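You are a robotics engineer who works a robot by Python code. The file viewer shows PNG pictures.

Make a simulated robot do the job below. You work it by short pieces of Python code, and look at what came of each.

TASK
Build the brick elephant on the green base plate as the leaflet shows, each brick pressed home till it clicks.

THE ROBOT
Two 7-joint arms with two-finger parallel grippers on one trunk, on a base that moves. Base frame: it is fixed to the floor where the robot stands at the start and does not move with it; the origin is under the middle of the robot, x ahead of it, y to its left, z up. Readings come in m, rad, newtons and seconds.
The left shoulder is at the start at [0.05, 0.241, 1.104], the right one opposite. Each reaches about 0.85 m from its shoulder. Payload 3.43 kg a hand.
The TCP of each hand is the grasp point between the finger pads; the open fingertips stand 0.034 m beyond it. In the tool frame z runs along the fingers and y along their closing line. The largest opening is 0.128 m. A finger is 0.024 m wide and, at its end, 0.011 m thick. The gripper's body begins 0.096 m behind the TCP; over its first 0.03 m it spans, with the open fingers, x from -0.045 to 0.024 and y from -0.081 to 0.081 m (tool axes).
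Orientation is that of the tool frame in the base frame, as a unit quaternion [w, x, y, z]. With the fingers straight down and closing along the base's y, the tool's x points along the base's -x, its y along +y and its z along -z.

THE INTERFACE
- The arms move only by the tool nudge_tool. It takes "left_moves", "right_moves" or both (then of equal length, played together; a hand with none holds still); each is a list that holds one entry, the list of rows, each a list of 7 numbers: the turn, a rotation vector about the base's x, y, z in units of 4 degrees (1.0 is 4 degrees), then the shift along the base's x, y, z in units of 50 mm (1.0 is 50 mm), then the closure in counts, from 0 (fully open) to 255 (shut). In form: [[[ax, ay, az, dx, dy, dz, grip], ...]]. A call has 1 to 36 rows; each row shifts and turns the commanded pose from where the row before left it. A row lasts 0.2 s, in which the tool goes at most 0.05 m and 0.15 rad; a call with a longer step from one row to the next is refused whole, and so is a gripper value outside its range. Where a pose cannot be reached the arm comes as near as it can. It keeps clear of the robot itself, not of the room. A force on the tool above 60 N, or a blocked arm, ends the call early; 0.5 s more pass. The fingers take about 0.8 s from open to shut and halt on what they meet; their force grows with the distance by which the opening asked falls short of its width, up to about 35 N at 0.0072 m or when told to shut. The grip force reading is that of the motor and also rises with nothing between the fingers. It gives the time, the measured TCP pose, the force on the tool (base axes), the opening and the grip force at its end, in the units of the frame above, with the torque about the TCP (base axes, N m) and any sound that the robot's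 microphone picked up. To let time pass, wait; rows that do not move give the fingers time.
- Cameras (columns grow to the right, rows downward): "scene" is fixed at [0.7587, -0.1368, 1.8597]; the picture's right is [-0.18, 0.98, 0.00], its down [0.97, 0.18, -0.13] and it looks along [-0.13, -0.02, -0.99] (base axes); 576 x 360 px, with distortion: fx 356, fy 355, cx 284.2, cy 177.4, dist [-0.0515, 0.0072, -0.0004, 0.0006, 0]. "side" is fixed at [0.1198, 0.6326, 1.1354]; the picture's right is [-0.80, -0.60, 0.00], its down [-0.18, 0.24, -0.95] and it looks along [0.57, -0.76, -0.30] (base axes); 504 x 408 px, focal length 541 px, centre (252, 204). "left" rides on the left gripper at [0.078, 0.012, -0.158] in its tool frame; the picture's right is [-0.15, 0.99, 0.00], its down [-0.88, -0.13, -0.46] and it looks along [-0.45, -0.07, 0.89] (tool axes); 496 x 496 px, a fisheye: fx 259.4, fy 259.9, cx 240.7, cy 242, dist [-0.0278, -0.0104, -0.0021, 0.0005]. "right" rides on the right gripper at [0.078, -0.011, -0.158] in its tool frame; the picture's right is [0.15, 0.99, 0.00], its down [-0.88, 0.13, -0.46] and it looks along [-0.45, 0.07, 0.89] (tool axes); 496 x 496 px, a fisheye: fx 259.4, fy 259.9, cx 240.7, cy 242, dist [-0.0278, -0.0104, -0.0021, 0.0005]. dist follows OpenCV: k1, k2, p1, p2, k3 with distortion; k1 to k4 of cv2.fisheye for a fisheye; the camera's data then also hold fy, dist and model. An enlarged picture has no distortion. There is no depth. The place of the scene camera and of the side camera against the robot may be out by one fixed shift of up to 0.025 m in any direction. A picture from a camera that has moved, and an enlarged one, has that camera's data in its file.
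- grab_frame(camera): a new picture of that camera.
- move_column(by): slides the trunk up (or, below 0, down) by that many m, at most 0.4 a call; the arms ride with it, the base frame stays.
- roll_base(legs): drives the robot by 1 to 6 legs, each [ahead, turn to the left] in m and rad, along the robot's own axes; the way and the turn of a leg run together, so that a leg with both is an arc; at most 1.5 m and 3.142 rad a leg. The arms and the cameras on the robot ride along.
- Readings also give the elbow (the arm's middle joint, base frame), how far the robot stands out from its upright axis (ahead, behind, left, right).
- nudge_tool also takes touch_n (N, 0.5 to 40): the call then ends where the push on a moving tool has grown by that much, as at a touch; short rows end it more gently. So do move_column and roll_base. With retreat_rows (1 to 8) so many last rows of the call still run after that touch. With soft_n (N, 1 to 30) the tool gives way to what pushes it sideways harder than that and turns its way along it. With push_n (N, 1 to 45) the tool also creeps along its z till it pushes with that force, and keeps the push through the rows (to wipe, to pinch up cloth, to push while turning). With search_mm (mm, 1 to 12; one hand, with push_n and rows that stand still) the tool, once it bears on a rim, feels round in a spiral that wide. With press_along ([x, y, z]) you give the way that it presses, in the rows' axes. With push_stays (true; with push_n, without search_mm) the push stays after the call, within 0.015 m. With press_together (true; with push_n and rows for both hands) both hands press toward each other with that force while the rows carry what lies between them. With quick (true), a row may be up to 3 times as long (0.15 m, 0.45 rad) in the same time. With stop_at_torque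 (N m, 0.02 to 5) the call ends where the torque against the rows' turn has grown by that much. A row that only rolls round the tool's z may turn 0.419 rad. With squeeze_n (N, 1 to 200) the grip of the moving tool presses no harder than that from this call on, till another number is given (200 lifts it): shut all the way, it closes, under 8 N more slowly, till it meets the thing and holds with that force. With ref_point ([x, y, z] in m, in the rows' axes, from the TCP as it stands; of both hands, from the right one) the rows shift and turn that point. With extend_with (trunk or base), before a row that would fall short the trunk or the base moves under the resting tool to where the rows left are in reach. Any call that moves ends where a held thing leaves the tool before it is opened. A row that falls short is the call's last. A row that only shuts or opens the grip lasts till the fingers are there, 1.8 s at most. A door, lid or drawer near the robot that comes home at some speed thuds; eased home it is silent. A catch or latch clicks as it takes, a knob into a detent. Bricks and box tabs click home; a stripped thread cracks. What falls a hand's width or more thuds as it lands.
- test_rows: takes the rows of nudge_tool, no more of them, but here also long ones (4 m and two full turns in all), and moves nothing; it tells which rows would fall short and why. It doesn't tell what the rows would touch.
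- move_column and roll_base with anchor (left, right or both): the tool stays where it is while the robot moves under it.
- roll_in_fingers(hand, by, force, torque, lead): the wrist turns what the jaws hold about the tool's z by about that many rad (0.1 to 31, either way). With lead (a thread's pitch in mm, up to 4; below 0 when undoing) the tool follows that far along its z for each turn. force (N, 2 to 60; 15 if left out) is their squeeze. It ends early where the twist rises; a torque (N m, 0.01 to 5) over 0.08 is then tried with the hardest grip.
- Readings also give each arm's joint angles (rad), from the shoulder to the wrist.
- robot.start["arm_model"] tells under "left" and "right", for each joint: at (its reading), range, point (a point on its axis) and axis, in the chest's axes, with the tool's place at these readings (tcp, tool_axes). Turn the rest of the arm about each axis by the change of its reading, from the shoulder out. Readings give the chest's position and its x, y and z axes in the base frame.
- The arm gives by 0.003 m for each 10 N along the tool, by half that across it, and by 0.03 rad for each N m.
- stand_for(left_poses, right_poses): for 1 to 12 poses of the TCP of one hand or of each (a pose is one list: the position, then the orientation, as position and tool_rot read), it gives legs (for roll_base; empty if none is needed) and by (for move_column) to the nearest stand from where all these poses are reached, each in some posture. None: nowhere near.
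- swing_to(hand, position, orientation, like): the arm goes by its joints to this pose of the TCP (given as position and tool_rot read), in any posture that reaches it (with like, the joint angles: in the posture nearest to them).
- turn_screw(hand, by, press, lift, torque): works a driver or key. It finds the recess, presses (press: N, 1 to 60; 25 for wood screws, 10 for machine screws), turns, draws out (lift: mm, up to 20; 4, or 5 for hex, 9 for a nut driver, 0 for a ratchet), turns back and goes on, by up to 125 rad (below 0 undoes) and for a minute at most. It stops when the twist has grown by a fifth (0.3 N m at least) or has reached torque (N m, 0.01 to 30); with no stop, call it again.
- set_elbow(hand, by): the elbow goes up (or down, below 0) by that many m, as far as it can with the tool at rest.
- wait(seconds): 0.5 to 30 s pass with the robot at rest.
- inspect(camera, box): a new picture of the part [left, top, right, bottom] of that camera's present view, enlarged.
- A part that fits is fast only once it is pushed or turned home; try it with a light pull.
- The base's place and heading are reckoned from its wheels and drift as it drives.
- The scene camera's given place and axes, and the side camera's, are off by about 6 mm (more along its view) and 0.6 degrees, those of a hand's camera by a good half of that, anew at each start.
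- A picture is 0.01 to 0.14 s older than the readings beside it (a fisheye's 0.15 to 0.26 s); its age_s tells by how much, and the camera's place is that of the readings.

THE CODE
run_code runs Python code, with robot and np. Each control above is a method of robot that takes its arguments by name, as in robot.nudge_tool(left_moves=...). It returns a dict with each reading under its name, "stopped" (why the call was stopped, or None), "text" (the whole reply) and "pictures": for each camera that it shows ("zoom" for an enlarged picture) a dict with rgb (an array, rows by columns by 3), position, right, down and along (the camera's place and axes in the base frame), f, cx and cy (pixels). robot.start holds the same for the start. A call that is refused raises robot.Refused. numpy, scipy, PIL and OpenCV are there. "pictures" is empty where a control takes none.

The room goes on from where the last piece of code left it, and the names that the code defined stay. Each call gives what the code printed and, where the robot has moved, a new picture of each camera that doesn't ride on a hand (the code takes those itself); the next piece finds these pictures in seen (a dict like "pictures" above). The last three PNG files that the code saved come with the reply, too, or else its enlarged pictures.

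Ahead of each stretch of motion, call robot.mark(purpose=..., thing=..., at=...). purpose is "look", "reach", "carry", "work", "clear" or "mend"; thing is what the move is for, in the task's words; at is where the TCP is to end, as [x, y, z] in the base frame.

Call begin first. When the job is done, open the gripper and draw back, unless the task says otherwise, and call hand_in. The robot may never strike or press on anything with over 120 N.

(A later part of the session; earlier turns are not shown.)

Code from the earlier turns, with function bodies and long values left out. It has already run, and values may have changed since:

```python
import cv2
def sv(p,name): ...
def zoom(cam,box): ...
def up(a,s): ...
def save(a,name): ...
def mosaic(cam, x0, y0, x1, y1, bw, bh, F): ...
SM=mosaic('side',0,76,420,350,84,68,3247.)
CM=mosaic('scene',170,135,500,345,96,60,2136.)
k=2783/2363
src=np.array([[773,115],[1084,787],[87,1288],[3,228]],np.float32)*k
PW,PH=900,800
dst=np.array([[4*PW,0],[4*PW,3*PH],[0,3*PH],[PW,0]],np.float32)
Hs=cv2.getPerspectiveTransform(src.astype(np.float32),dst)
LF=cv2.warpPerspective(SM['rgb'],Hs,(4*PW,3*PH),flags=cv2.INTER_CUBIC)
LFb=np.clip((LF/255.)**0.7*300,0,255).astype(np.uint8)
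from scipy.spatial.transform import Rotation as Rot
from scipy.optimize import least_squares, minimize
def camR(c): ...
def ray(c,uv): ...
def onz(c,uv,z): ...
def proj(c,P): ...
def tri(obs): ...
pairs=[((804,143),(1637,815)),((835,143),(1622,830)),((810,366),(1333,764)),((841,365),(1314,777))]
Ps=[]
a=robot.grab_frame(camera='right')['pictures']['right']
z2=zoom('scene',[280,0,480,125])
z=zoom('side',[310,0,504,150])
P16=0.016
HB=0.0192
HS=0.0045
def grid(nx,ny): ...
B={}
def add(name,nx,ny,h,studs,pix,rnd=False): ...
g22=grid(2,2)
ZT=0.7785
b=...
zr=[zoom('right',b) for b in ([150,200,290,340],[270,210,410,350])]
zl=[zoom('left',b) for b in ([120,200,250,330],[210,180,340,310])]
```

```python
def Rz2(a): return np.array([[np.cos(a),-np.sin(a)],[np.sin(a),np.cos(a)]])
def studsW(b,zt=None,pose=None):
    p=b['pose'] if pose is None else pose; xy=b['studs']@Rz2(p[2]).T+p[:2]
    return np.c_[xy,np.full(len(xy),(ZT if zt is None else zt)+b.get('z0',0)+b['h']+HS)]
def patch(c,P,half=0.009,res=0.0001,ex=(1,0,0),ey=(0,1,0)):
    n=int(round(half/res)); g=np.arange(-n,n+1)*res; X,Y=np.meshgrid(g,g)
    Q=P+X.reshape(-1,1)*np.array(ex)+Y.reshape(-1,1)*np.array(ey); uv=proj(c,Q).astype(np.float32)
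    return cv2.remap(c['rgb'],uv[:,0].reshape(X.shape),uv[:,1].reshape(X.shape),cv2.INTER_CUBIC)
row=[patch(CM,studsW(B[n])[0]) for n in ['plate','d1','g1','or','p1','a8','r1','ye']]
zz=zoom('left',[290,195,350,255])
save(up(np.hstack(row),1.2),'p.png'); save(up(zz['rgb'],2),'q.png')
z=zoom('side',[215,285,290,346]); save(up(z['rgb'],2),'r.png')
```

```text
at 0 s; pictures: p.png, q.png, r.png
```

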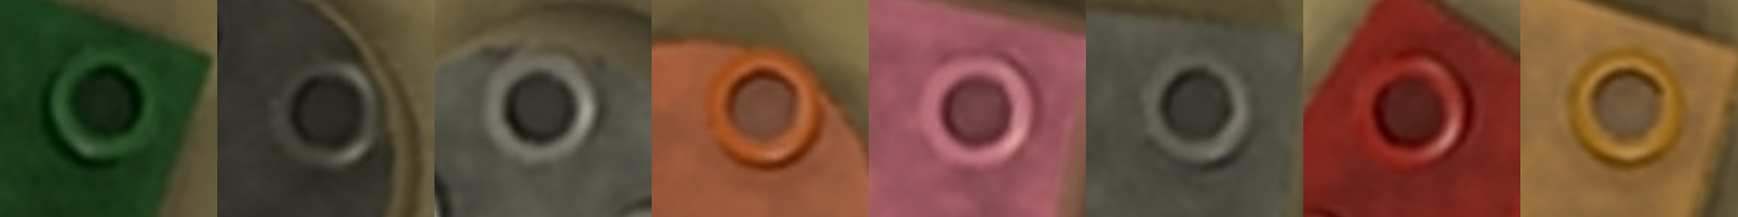

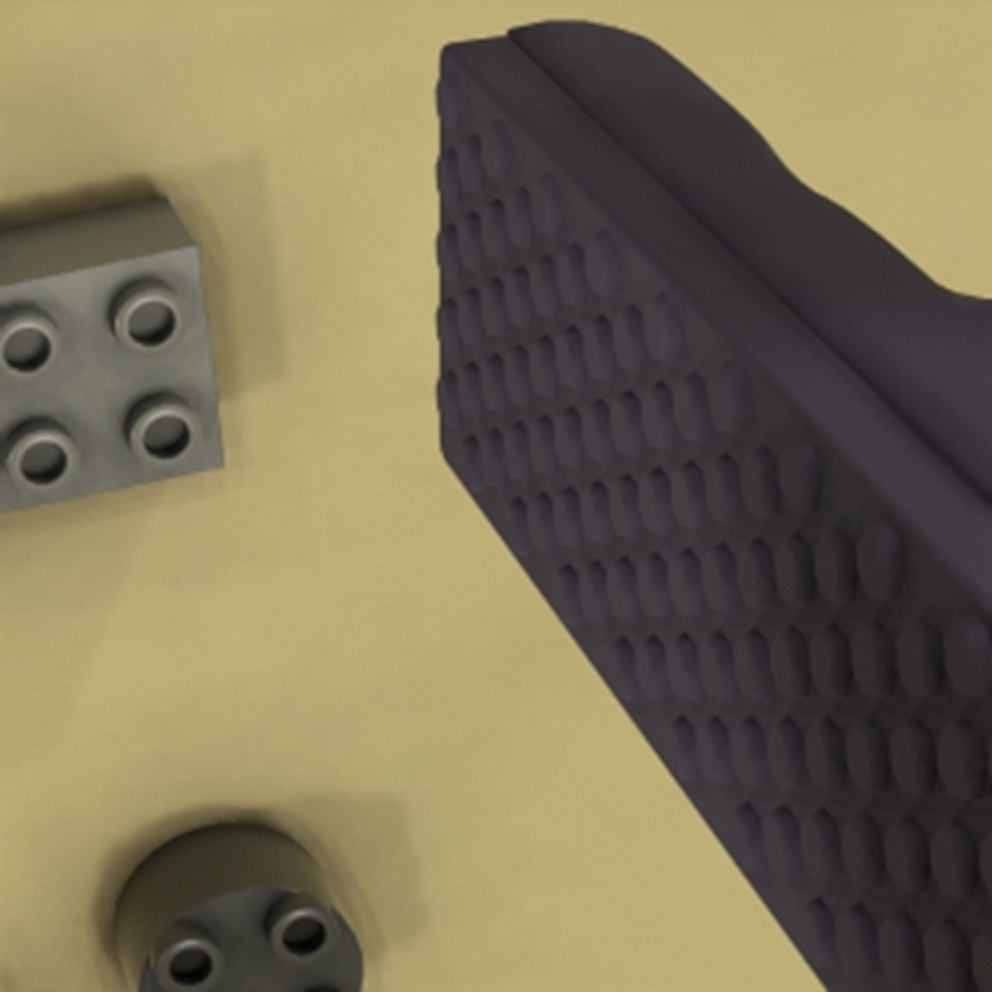

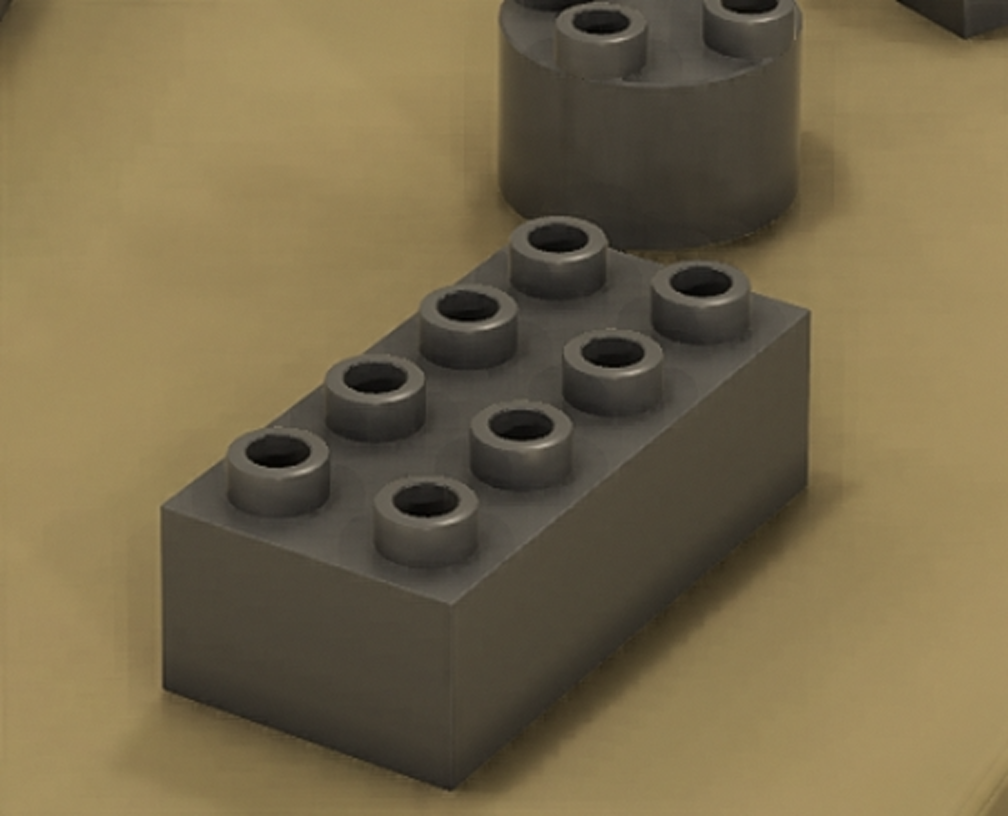

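```python
RES=0.00015
def _kern(r=0.003,s=0.00022):
    n=int((r+3*s)/RES)+1; g=np.arange(-n,n+1)*RES; X,Y=np.meshgrid(g,g); R=np.hypot(X,Y)+1e-9
    w=np.exp(-(R-r)**2/2/s**2); w/=w.sum(); return (w*X/R).astype(np.float32),(w*Y/R).astype(np.float32),n
KX,KY,KN=_kern()
def scoremap(c,P,search,ex=(1,0,0),ey=(0,1,0)):
    m=int(search/RES); half=(m+KN+3)*RES
    im=patch(c,P,half,RES,ex,ey).astype(np.float32)
    L=np.log(im.max(2)*0.6+im.mean(2)*0.4+6); L=cv2.GaussianBlur(L,(0,0),1.0)
    gx=cv2.Sobel(L,cv2.CV_32F,1,0,ksize=3)/8; gy=cv2.Sobel(L,cv2.CV_32F,0,1,ksize=3)/8
    mag=np.sqrt(gx**2+gy**2+0.06**2)
    S=cv2.filter2D(gx/mag,-1,KX)+cv2.filter2D(gy/mag,-1,KY)
    o=KN+3; return S[o:-o,o:-o],m
def peak(S):
    j,i=np.unravel_index(S.argmax(),S.shape)
    if min(i,j)==0 or i==S.shape[1]-1 or j==S.shape[0]-1: return i,j,0.
    di=0.5*(S[j,i-1]-S[j,i+1])/(S[j,i-1]-2*S[j,i]+S[j,i+1]-1e-12); dj=0.5*(S[j-1,i]-S[j+1,i])/(S[j-1,i]-2*S[j,i]+S[j+1,i]-1e-12)
    return i+di,j+dj,S[j,i]
def inview(c,P,mg=0.005):
    q=(P-np.array(c['position']))@camR(c)
    if q[2]<0.02: return False
    uv=proj(c,P)[0]; h,w=c['rgb'].shape[:2]; m=mg*c['f']/q[2]
    return m<uv[0]<w-m and m<uv[1]<h-m
def findstud(c,P,search=0.002,ex=(1,0,0),ey=(0,1,0)):
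    if not inview(c,P): return None,0
    S,m=scoremap(c,P,search,ex,ey); i,j,s=peak(S)
    Q=P+(i-m)*RES*np.array(ex)+(j-m)*RES*np.array(ey)
    return Q,s
def nrm(c,P):
    q=(np.atleast_2d(P)-np.array(c['position']))@camR(c); return q[:,:2]/q[:,2:]
def detect(c,names,search=0.002,thr=0.3):
    out=[]
    for n in names:
        for i,P in enumerate(studsW(B[n])):
            Q,s=findstud(c,P,search)
            if s>thr: out.append((n,i,nrm(c,Q)[0],s,Q-P))
    return out
dC=detect(CM,B.keys(),0.003); print(len(dC),sum(len(b['studs']) for b in B.values()),np.percentile([d[3] for d in dC],[5,50,95]))
def moved(c,x):
    d=dict(c); R=Rot.from_rotvec(x[3:6]).as_matrix()@camR(c); d['position']=np.array(c['position'])+x[:3]; d['right'],d['down'],d['along']=R.T; return d
def overlay(c,names=None,s=1):
    im=up(c['rgb'],s).copy()
    for n in (names or B):
        for P in studsW(B[n]):
            if inview(c,P,0):
                t=np.linspace(0,2*np.pi,20); uv=(proj(c,P+0.003*np.c_[np.cos(t),np.sin(t),0*t])+0.5)*s-0.5
                cv2.polylines(im,[np.round(uv*8).astype(np.int32)],True,(0,255,255),1,cv2.LINE_AA,3)
    return im
save(np.hstack([overlay(z,s=1.5) for z in zr]),'zr.png'); save(np.hstack([overlay(z,s=1.5) for z in zl]),'zl.png')
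save(overlay(SM)[500:1700,900:2300],'s.png')
```

```text
284 284 [0.7555 0.8604 0.8911]
at 0 s; pictures: zr.png, zl.png, s.png
```

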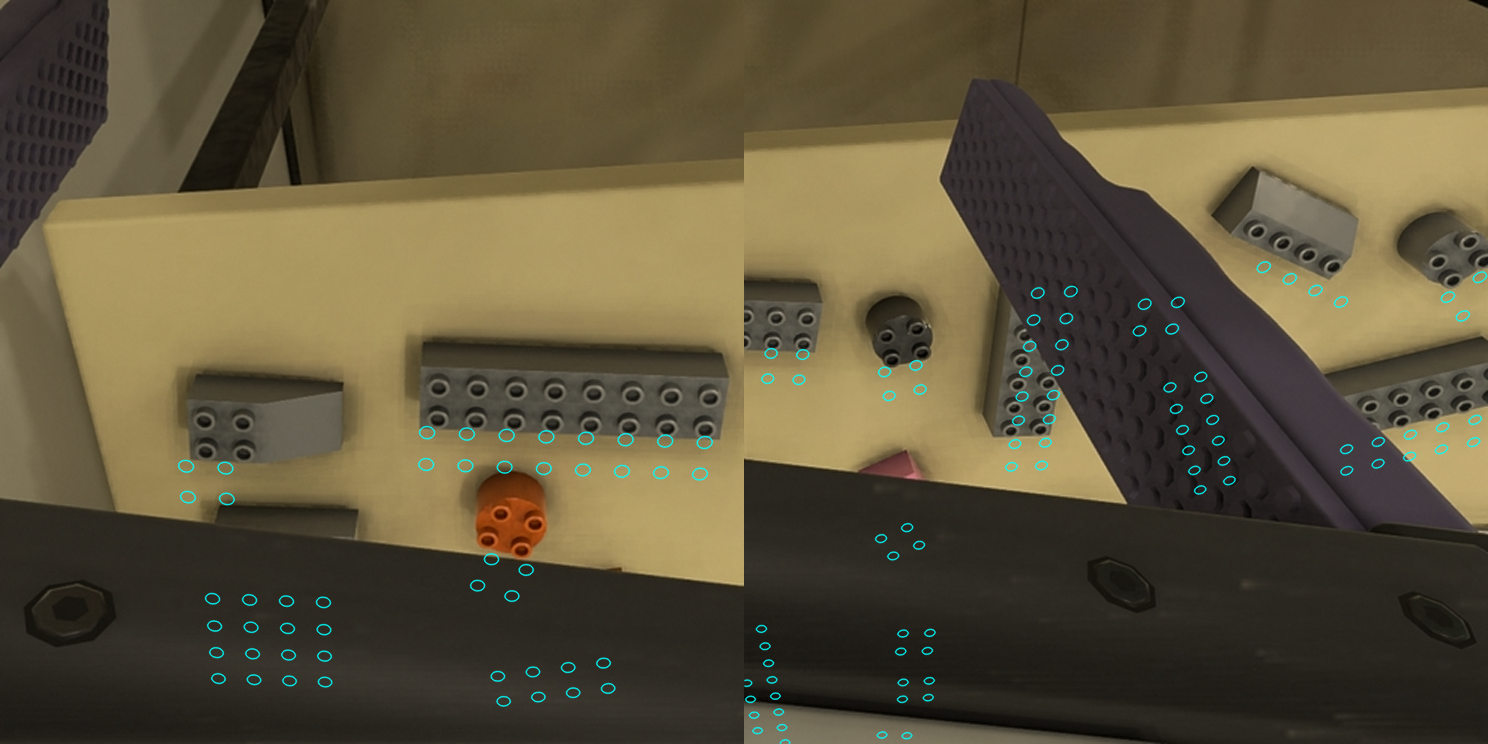

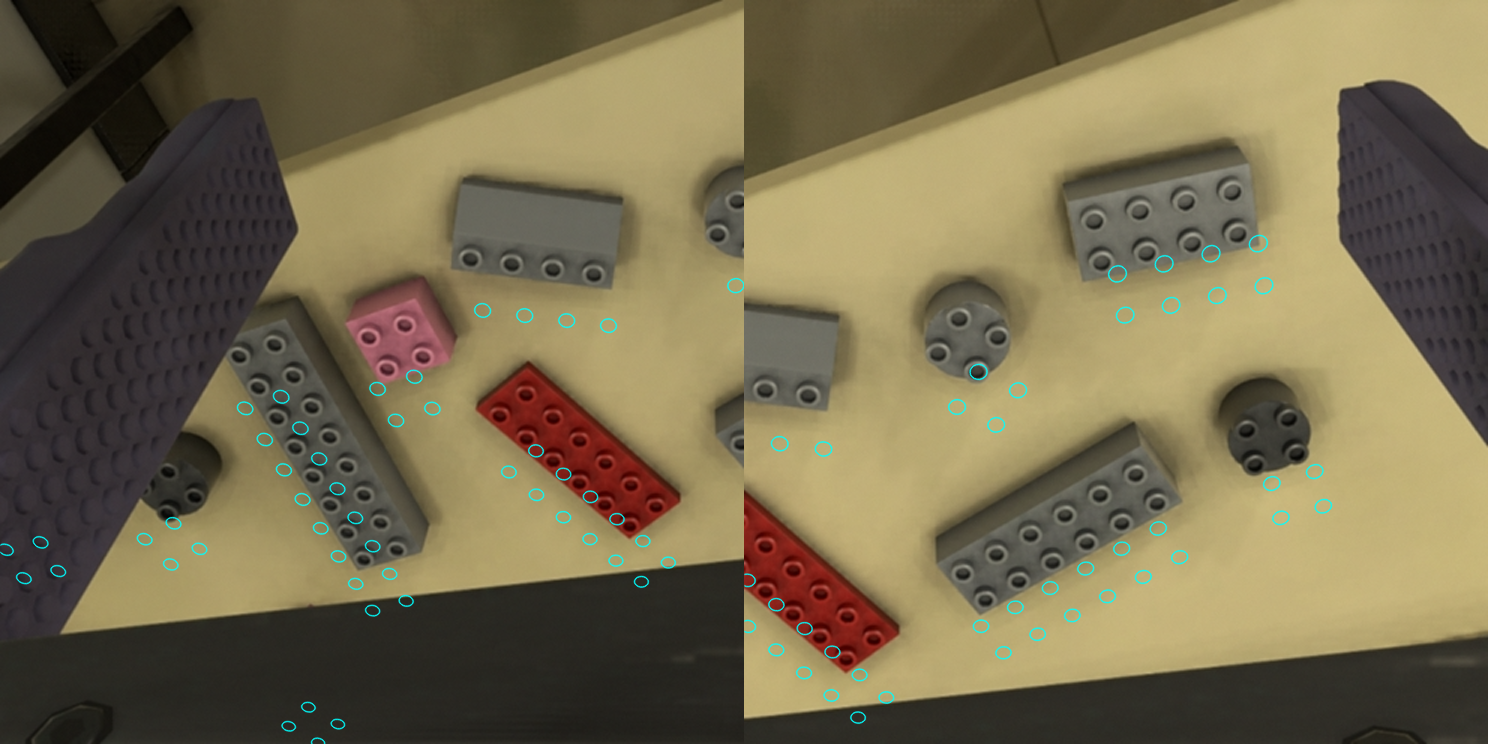

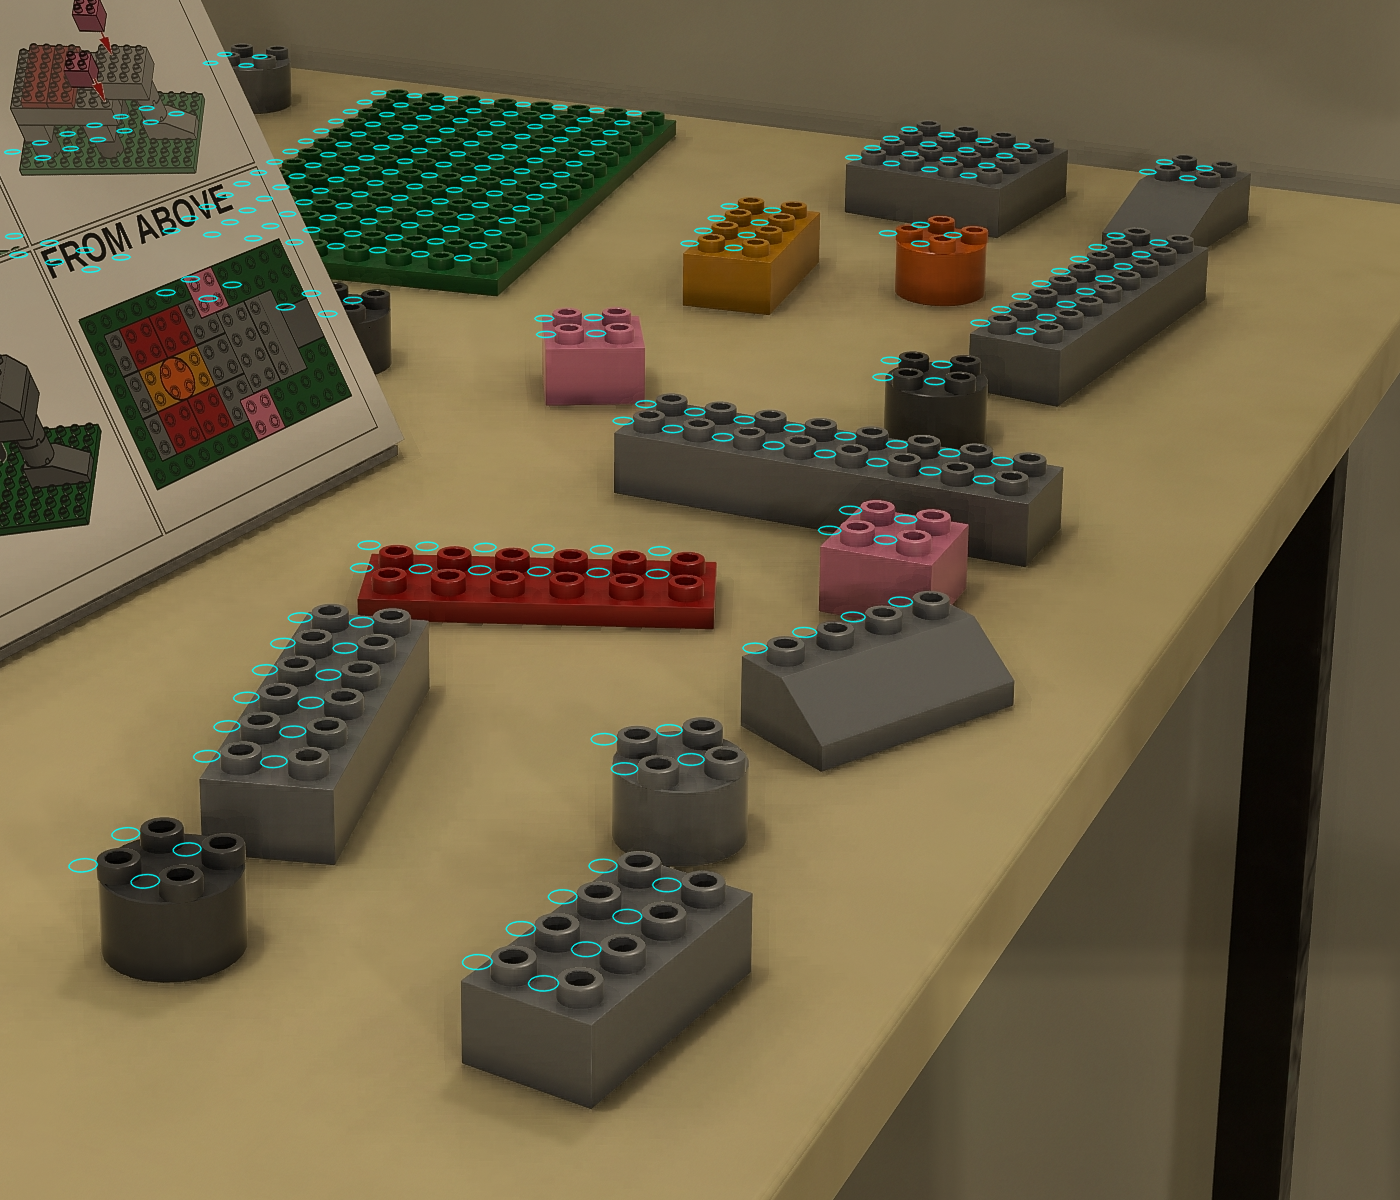

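```python
ALL=lambda: np.vstack([studsW(B[n]) for n in B])
def initcam(items,c0):
    # items: (cam, predicted px, actual px); returns correction x for c0's pose
    A=ALL(); Ps=[];N=[]
    for c,a,b in items:
        uv=proj(c,A); P=A[np.argmin(np.linalg.norm(uv-a,axis=1))]; Ps.append(P); N.append([(b[0]-c['cx'])/c['f'],(b[1]-c['cy'])/c['f']])
    Ps=np.array(Ps);N=np.array(N)
    r=least_squares(lambda x: np.r_[((nrm(moved(c0,x),Ps)-N)/0.001).ravel(),x[:3]/0.03,x[3:]/0.02],np.zeros(6)); print(r.x,np.abs(r.fun).max()); return r.x
f=lambda p,o=0: (np.array(p)-[o,0])/1.5
xr=initcam([(zr[0],f((186,466)),f((204,419))),(zr[0],f((427,432)),f((438,387))),(zr[0],f((700,474)),f((705,428))),(zr[0],f((512,596)),f((521,550))),(zr[1],f((1263,267),744),f((1257,231),744)),(zr[1],f((1011,467),744),f((1010,430),744))],zr[0])
xl=initcam([(zl[0],f((482,310)),f((470,258))),(zl[0],f((373,610)),f((364,559))),(zl[0],f((641,581)),f((630,526))),(zl[1],f((1258,243),744),f((1232,190),744)),(zl[1],f((1003,652),744),f((985,599),744)),(zl[1],f((1323,506),744),f((1297,453),744))],zl[0])
o=np.array([900,500])
xs=initcam([(SM,o+a,o+b) for a,b in [((477,961),(513,956)),((82,865),(118,857)),((369,545),(396,550)),((1002,461),(1029,458)),((379,93),(397,93)),((1165,161),(1184,159)),((690,244),(711,238)),((543,319),(567,313))]],SM)
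VIEWS={'scene':([CM],np.zeros(6)),'side':([SM],xs),'right':(zr,xr),'left':(zl,xl)}
def bundle(search):
    D={}
    for v,(cs,x) in VIEWS.items():
        D[v]=sum([detect(moved(c,x),B.keys(),search,0.62) for c in cs],[])
    names=list(B); vs=list(VIEWS)
    def unpack(X): return X[:24].reshape(4,6),X[24:24+3*len(names)].reshape(-1,3),X[-2:]
    def res(X,show=False):
        xc,xp,hh=unpack(X); S={}
        for i,n in enumerate(names):
            S[n]=studsW(B[n],pose=xp[i])
            if n=='plate': S[n][:,2]+=hh[0]
            if n in('r1','r2'): S[n][:,2]+=hh[1]
        out=[]
        for j,v in enumerate(vs):
            c=moved(VIEWS[v][0][0],xc[j]); P=np.array([S[d[0]][d[1]] for d in D[v]]); N=np.array([d[2] for d in D[v]])
            dist=((P-c['position'])@camR(c))[:,2:]
            e=(nrm(c,P)-N)*dist/0.0001; out.append(e.ravel())
            if show: print(v,len(P),'rms mm',np.sqrt((e**2).mean())*0.1,'med',np.median(np.abs(e))*0.1)
        out.append((xp.mean(0)-np.array([B[n]['pose'] for n in names]).mean(0))*1e4)
        return np.concatenate(out)
    X0=np.r_[np.concatenate([VIEWS[v][1] for v in vs]),np.concatenate([B[n]['pose'] for n in names]),0,0]
    r=least_squares(res,X0,loss='soft_l1',x_scale=0.01); res(r.x,True)
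    xc,xp,hh=unpack(r.x)
    for j,v in enumerate(vs): VIEWS[v]=(VIEWS[v][0],xc[j]); print(v,xc[j])
    for i,n in enumerate(names): B[n]['pose']=xp[i]
    print('dh',hh); B['plate']['h']+=hh[0]; B['r1']['h']+=hh[1]; B['r2']['h']+=hh[1]
bundle(0.003); bundle(0.0012); print(B['plate']['h'],B['r1']['h'])
```

```text
[ 0.0088 -0.001   0.019  -0.0039 -0.0009 -0.0014] 0.6328483137299475
[ 0.0089  0.006   0.0158 -0.0029 -0.0092 -0.0009] 2.5761645848839385
[ 0.004   0.0048 -0.0013  0.0008 -0.0028  0.0006] 2.4683429586905974
scene 284 rms mm 0.03749415344459974 med 0.022019350698452282
side 178 rms mm 0.03174406777008689 med 0.018262158468962404
right 53 rms mm 0.036303161722195956 med 0.02480848210656306
left 79 rms mm 0.044984886149966534 med 0.024256725587919425
scene [ 0.0016  0.003  -0.0043 -0.0028  0.0017 -0.0024]
side [ 0.0113  0.0044  0.0002 -0.0002  0.0054 -0.0026]
right [ 0.0089  0.0014  0.0172 -0.0045 -0.0015 -0.0049]
left [ 0.0141  0.0048  0.0168 -0.0001 -0.0008 -0.0017]
dh [-0.0032 -0.0032]
scene 284 rms mm 0.038334523849752354 med 0.02208857229555035
side 224 rms mm 0.03432592609520055 med 0.017708116594526868
right 53 rms mm 0.03644118780143877 med 0.025608545510326198
left 79 rms mm 0.04686426373464706 med 0.023827280301915443
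scene [ 0.0016  0.0032 -0.0043 -0.0031  0.0017 -0.0025]
side [ 0.0113  0.0045  0.0002 -0.0001  0.0053 -0.0028]
right [ 0.0088  0.0015  0.0172 -0.0046 -0.0016 -0.0051]
left [ 0.014   0.0048  0.0167 -0.0001 -0.0011 -0.0019]
dh [0. 0.]
0.0064443917632440095 0.006390044237754897
at 0 s; pictures: none, as the robot has not moved
```

```python
B['plate']['h']=B['r1']['h']=B['r2']['h']=0.0064
XS=VIEWS['side'][1].copy(); XC=VIEWS['scene'][1].copy()
SMt=moved(SM,XS); CMt=moved(CM,XC)
for n in B: print(n,B[n]['pose'][:2],np.degrees(B[n]['pose'][2]).round(2))
def loc2w(b,L): 
    L=np.atleast_2d(L); return np.c_[L[:,:2]@Rz2(b['pose'][2]).T+b['pose'][:2],ZT+b.get('z0',0)+L[:,2]]
z=moved(zoom('side',[215,285,290,346]),XS)
b=B['24']
pix=np.array([(161,507),(452,604),(810,311),(163,687),(453,790),(807,484)])/2-0.25
sg=np.array([(1,-1),(1,1),(-1,1)]*2)
def f_(x): return (proj(z,loc2w(b,np.c_[sg*x[:2],[x[2]]*3+[x[3]]*3]))-pix).ravel()
r=least_squares(f_,[.032,.016,.0192,0]); print(r.x*1000,r.fun)
# slope bricks
z=zoom('side',[260,236,335,292]); save(up(z['rgb'],2),'s.png')
z=zoom('right',[170,260,230,320]); save(up(z['rgb'],2),'t.png')
z1=zoom('side',[320,70,380,120]); z2=zoom('side',[440,55,504,105]); save(up(np.hstack([z1['rgb'],z2['rgb']]),1.8),'f.png')
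print(z1['f'],z2['f'])
```

```text
plate [ 0.9063 -0.2863] 109.55
d1 [ 0.615 -0.177] 115.29
d2 [0.5824 0.1912] 99.55
d3 [ 0.8048 -0.1167] 100.3
d4 [ 0.8473 -0.1042] 104.89
g1 [0.5251 0.083 ] 53.99
g2 [ 1.0539 -0.3425] 113.11
or [ 0.6888 -0.3013] 77.4
p1 [ 0.5582 -0.0627] 102.73
p2 [ 0.7257 -0.148 ] 130.01
a6 [0.6146 0.1073] 116.9
b6 [ 0.9318 -0.1022] 5.85
a8 [ 0.6199 -0.2858] 95.71
b8 [ 0.6064 -0.1072] 11.42
c8 [ 1.041  -0.0627] 101.95
r1 [ 0.6342 -0.0034] 33.91
r2 [ 1.0435 -0.2493] 93.86
44 [ 0.7401 -0.3974] 95.98
ye [ 0.7467 -0.269 ] 107.86
24 [0.4896 0.1573] 94.48
tr [ 0.6544 -0.4125] 94.49
sl [0.5226 0.0011] -106.72
[31.5697 15.7162 19.3195  0.6275] [-0.3618 -0.633   0.0237  0.4259 -0.1503  0.2085 -0.3477 -0.1522 -0.7276 -0.2911 -0.3497  0.4633]
4416.1 4261.8
at 0 s; pictures: s.png, t.png, f.png
```

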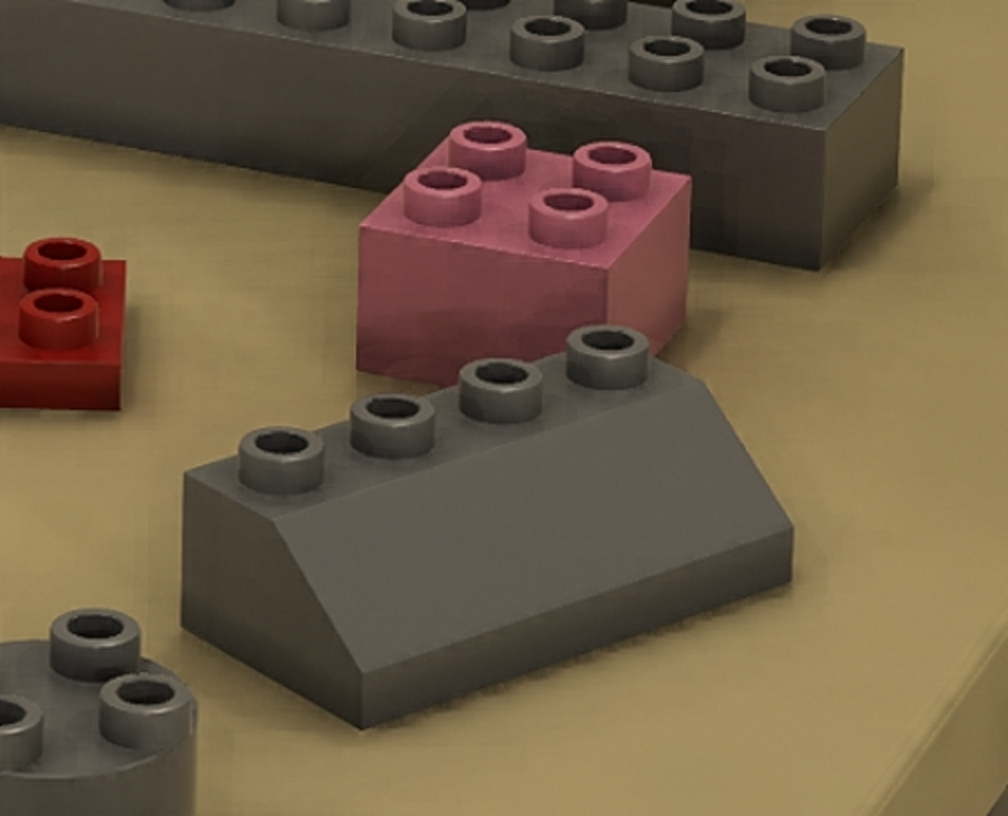

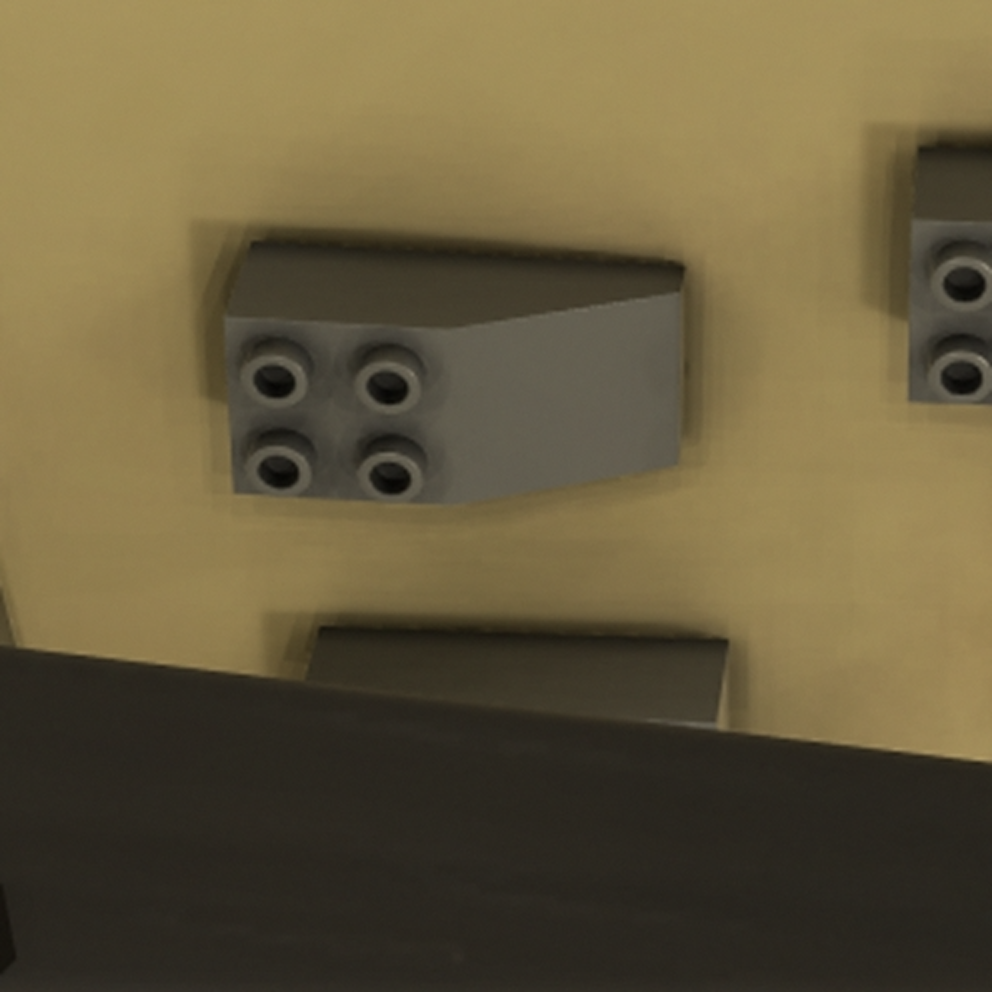

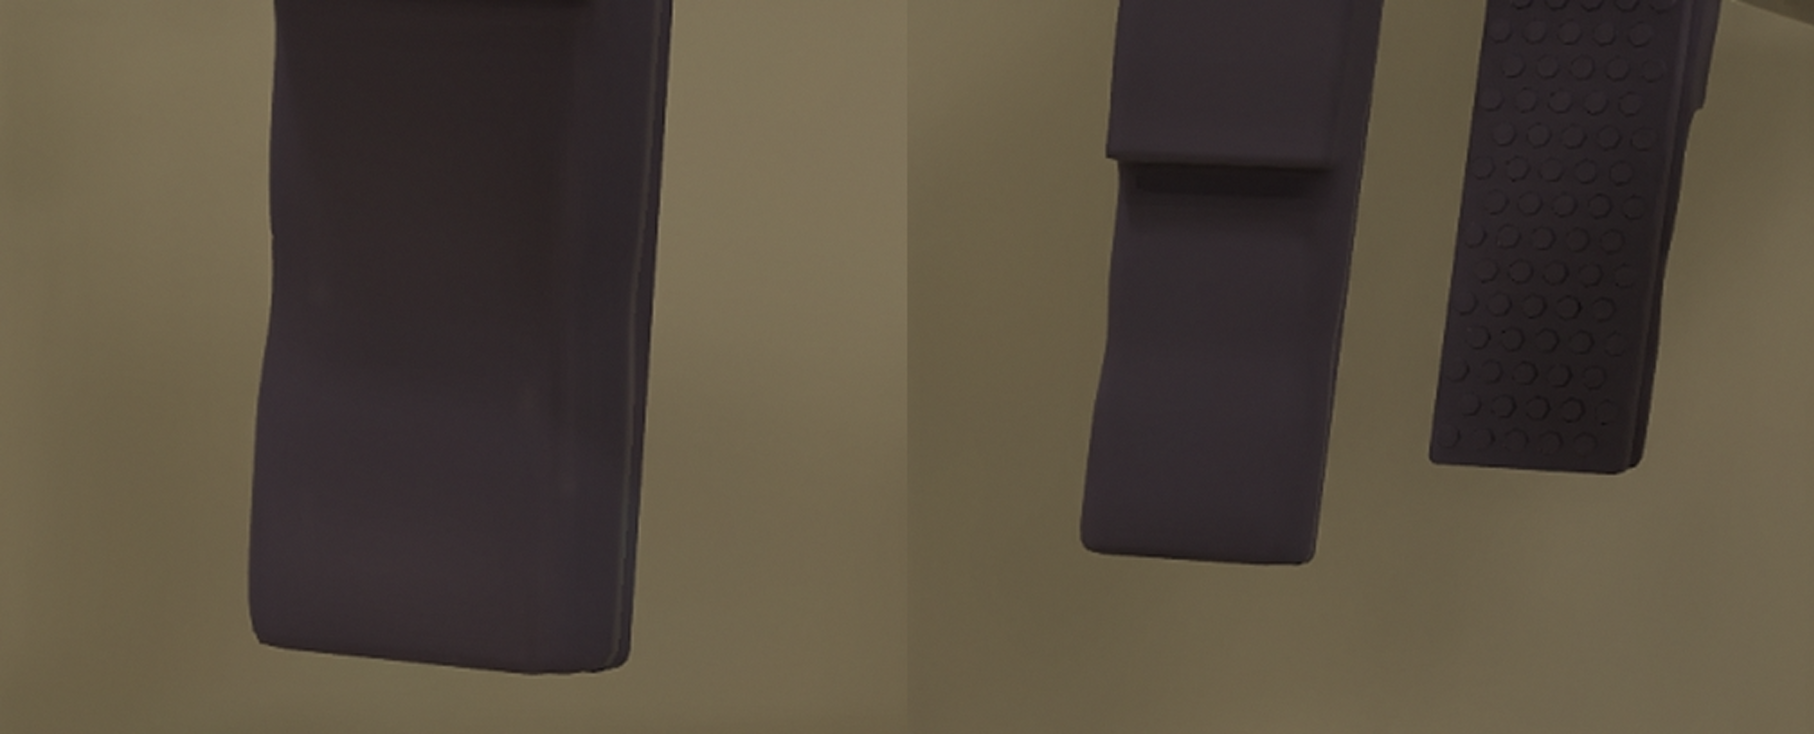

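```python
zA=zoom('scene',[280,0,450,110]); zB=zoom('left',[40,0,290,120]); zC=zoom('right',[270,0,496,140])
save(up(zA['rgb'],2),'a.png'); save(up(zB['rgb'],2),'b.png'); save(up(zC['rgb'],2),'c.png')
def quat(R): q=Rot.from_matrix(R).as_quat(); return [q[3],q[0],q[1],q[2]]
def Rdown(psi):  # fingers down, tool -x pointing along heading psi
    return Rot.from_euler('z',psi).as_matrix()@np.diag([-1.,1,-1])
for nm,P in dict(plate=[0.895,-0.289],g2=[1.043,-0.3455],c8=[1.03,-0.066]).items():
    r=robot.stand_for(right_poses=[P+[0.81]+quat(Rdown(np.radians(12)))]); print(nm,r['text'])
```

```text
plate legs: [[0.0, -0.244], [0.3092, 0.0], [0.0, 0.506]]
by: 0.0
g2 legs: [[0.0, -0.541], [0.4373, 0.0], [0.0, 0.803]]
by: 0.0
c8 legs: [[0.0, -0.464], [0.3354, 0.0], [0.0, 2.035]]
by: -0.2
at 0 s; pictures: scene, side, a.png, b.png, c.png
```

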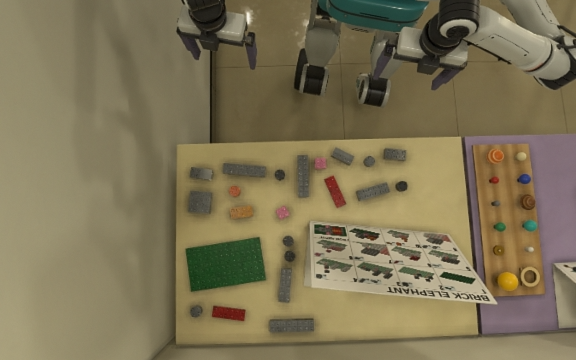

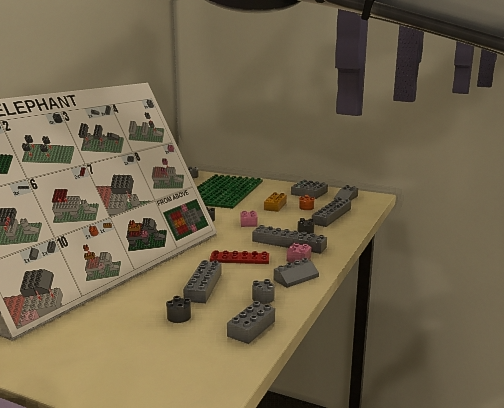

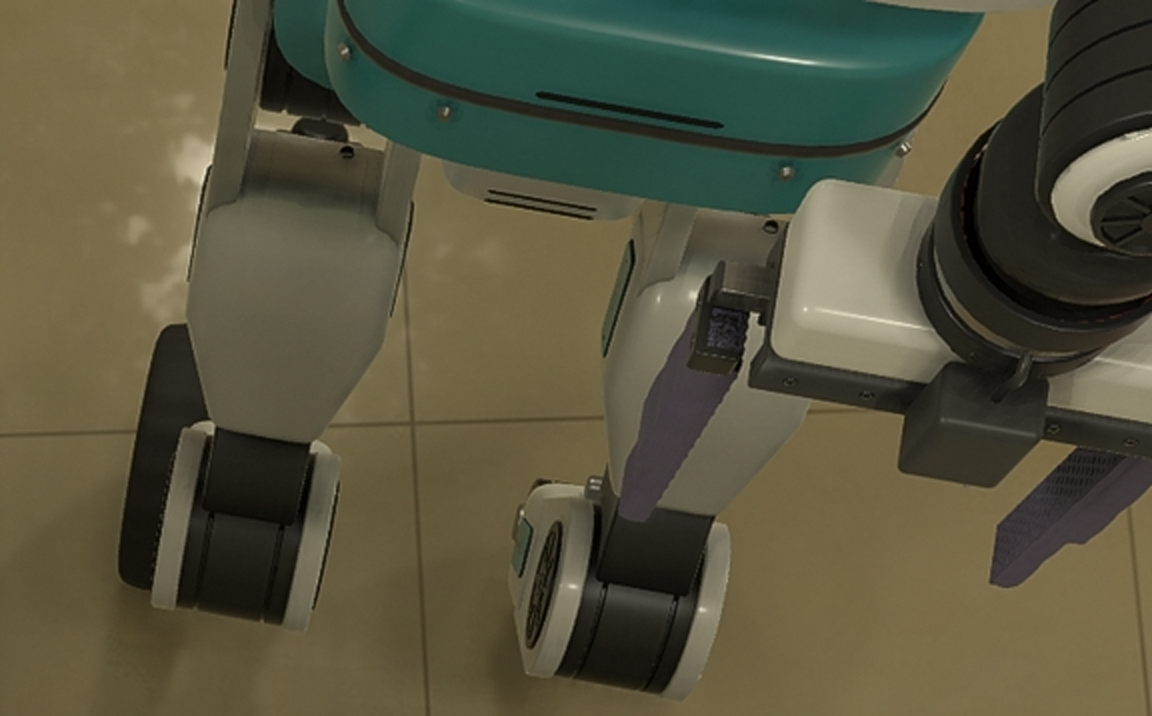

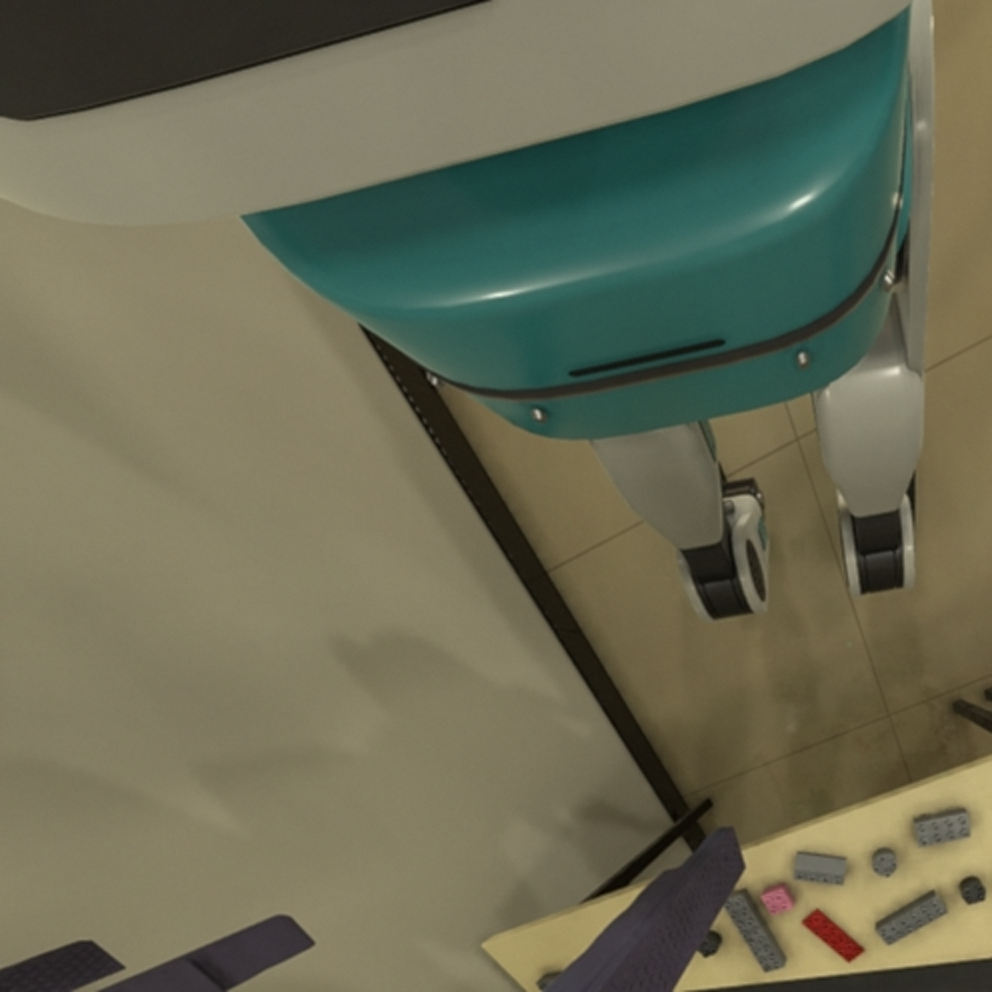

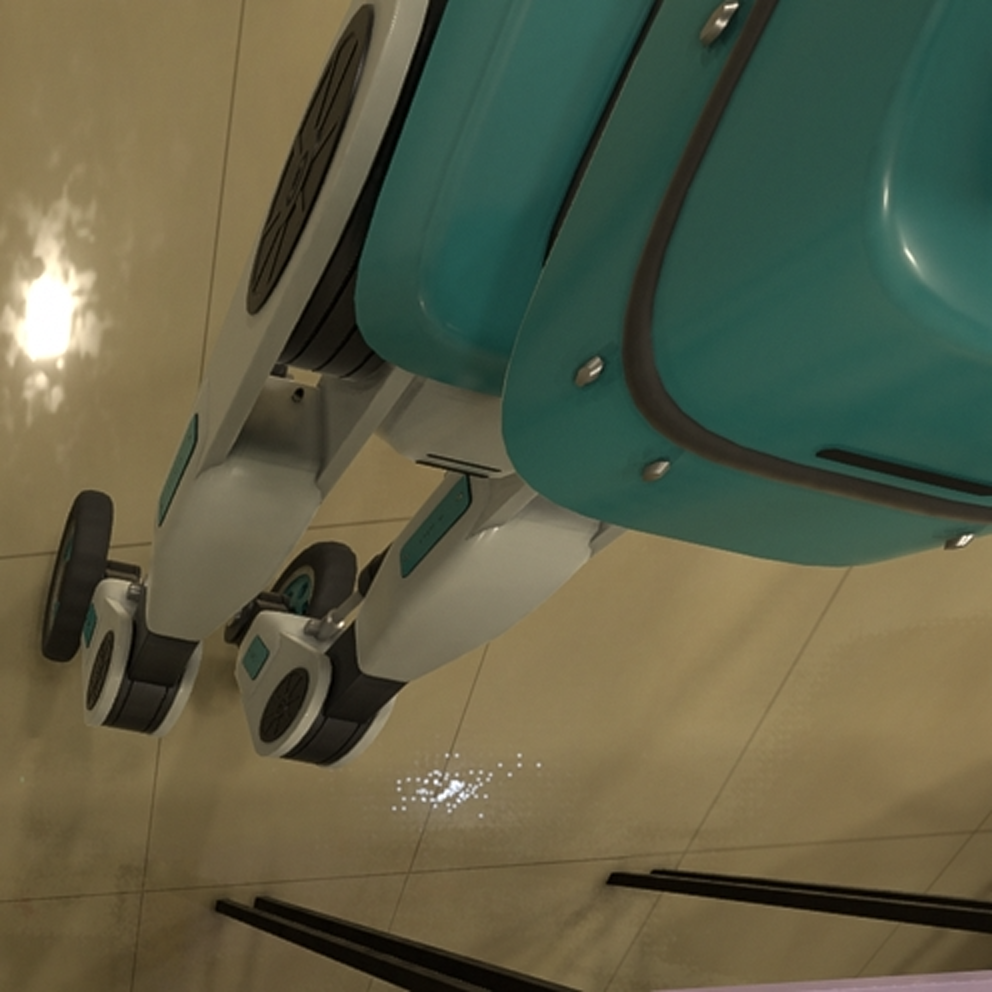

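```python
OFF=np.array([0.0114,0.003,0.017])  # T = base + OFF (first guess)
A_,B_,C_=moved(zA,XC),moved(zB,VIEWS['left'][1]),moved(zC,VIEWS['right'][1])
h=lambda p: np.array(p)/2-0.25
for nm,ob in dict(s1=[(A_,(444,112)),(B_,(539,414)),(C_,(656,468))],s2=[(A_,(786,172)),(B_,(802,358)),(C_,(959,542))],slotR=[(A_,(538,95)),(B_,(571,374)),(C_,(818,454))],side=[(A_,(345,50)),(B_,(433,380)),(C_,(590,371))],knee=[(A_,(230,618)),(B_,(735,617)),(C_,(130,733))],batt=[(A_,(487,200)),(C_,(418,462))]).items():
    P,e=tri([(c,h(p)) for c,p in ob]); print(nm,P-OFF,np.array(e))
TC=onz(CMt,[(62,66),(48,1288),(1781,16),(1901,1234)],ZT); print(TC)
ea=(TC[1]-TC[0]+TC[3]-TC[2]); ea/=np.linalg.norm(ea); TH=np.arctan2(ea[1],ea[0]); print(np.degrees(TH))
def ab(P): P=np.atleast_2d(P); return np.c_[(P[:,:2]-TC[0,:2])@Rz2(TH),P[:,2]-ZT] if P.shape[1]==3 else (P-TC[0,:2])@Rz2(TH)
print(ab(TC))
for n in B: print(n,ab(B[n]['pose'][:2])[0],np.degrees(B[n]['pose'][2]-TH).round(1))
for nm,a,b in [('top',(871,925),(753,35)),('br',(861,525),(1106,803)),('bl',(1705,607),(65,1332))]:
    P,e=tri([(CMt,a),(SMt,np.array(b)*k)]); print(nm,ab(P),e)
print('base back',ab(onz(CMt,[(826,919)],ZT+0.004)))
print('robot',ab(OFF))
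z1=zoom('right',[140,0,260,240]); z2=zoom('scene',[140,270,330,360]); z3=zoom('scene',[150,30,290,160])
save(up(z1['rgb'],2),'a.png'); save(up(z2['rgb'],2),'b.png'); save(up(z3['rgb'],2),'c.png')
```

```text
s1 [ 0.1354 -0.0758  0.9037] [0.0004 0.0003 0.0001]
s2 [0.1372 0.0789 0.9049] [0.0003 0.0004 0.0007]
slotR [ 0.1364 -0.0385  0.9288] [0.0001 0.0003 0.0004]
side [ 0.1151 -0.1255  0.9055] [0.0008 0.0004 0.0005]
knee [ 0.1904 -0.1251  0.4083] [0.0035 0.0028 0.0022]
batt [ 0.0178 -0.0271  0.6507] [0.0001 0.0001]
[[ 0.5782 -0.5091  0.7785]
 [ 1.1623 -0.3835  0.7785]
 [ 0.3916  0.3581  0.7785]
 [ 0.9762  0.484   0.7785]]
12.146642305247568
[[ 0.      0.      0.    ]
 [ 0.5974 -0.0001  0.    ]
 [ 0.0001  0.8871  0.    ]
 [ 0.598   0.8872  0.    ]]
plate [0.3676 0.1488] 97.4
d1 [0.1058 0.3169] 103.1
d2 [0.1515 0.6837] 87.4
d3 [0.3041 0.336 ] 88.2
d4 [0.3483 0.3392] 92.7
g1 [0.0726 0.59  ] 41.8
g2 [0.5001 0.0628] 101.0
or [0.1518 0.1799] 65.3
p1 [0.0744 0.4406] 90.6
p2 [0.2202 0.322 ] 117.9
a6 [0.1653 0.5949] 104.8
b6 [0.4313 0.3234] -6.3
a8 [0.0878 0.2095] 83.6
b8 [0.1121 0.3869] -0.7
c8 [0.5464 0.339 ] 89.8
r1 [0.1612 0.4826] 21.8
r2 [0.5095 0.1561] 81.7
44 [0.1818 0.0751] 83.8
ye [0.2152 0.1992] 95.7
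24 [0.0536 0.6701] 82.3
tr [0.0948 0.0785] 82.3
sl [0.053  0.5104] -118.9
top [[0.3953 0.3823 0.2653]] [np.float64(0.000171132312756288), np.float64(0.00017113231275629268)]
br [[0.2466 0.4022 0.0038]] [np.float64(0.00019992954685915939), np.float64(0.0001999295468592115)]
bl [[0.2995 0.818  0.006 ]] [np.float64(0.00036524987639577686), np.float64(0.00036524987639582467)]
base back [[0.4365 0.3779 0.004 ]]
robot [[-0.4464  0.6199 -0.7615]]
at 0 s; pictures: a.png, b.png, c.png
```

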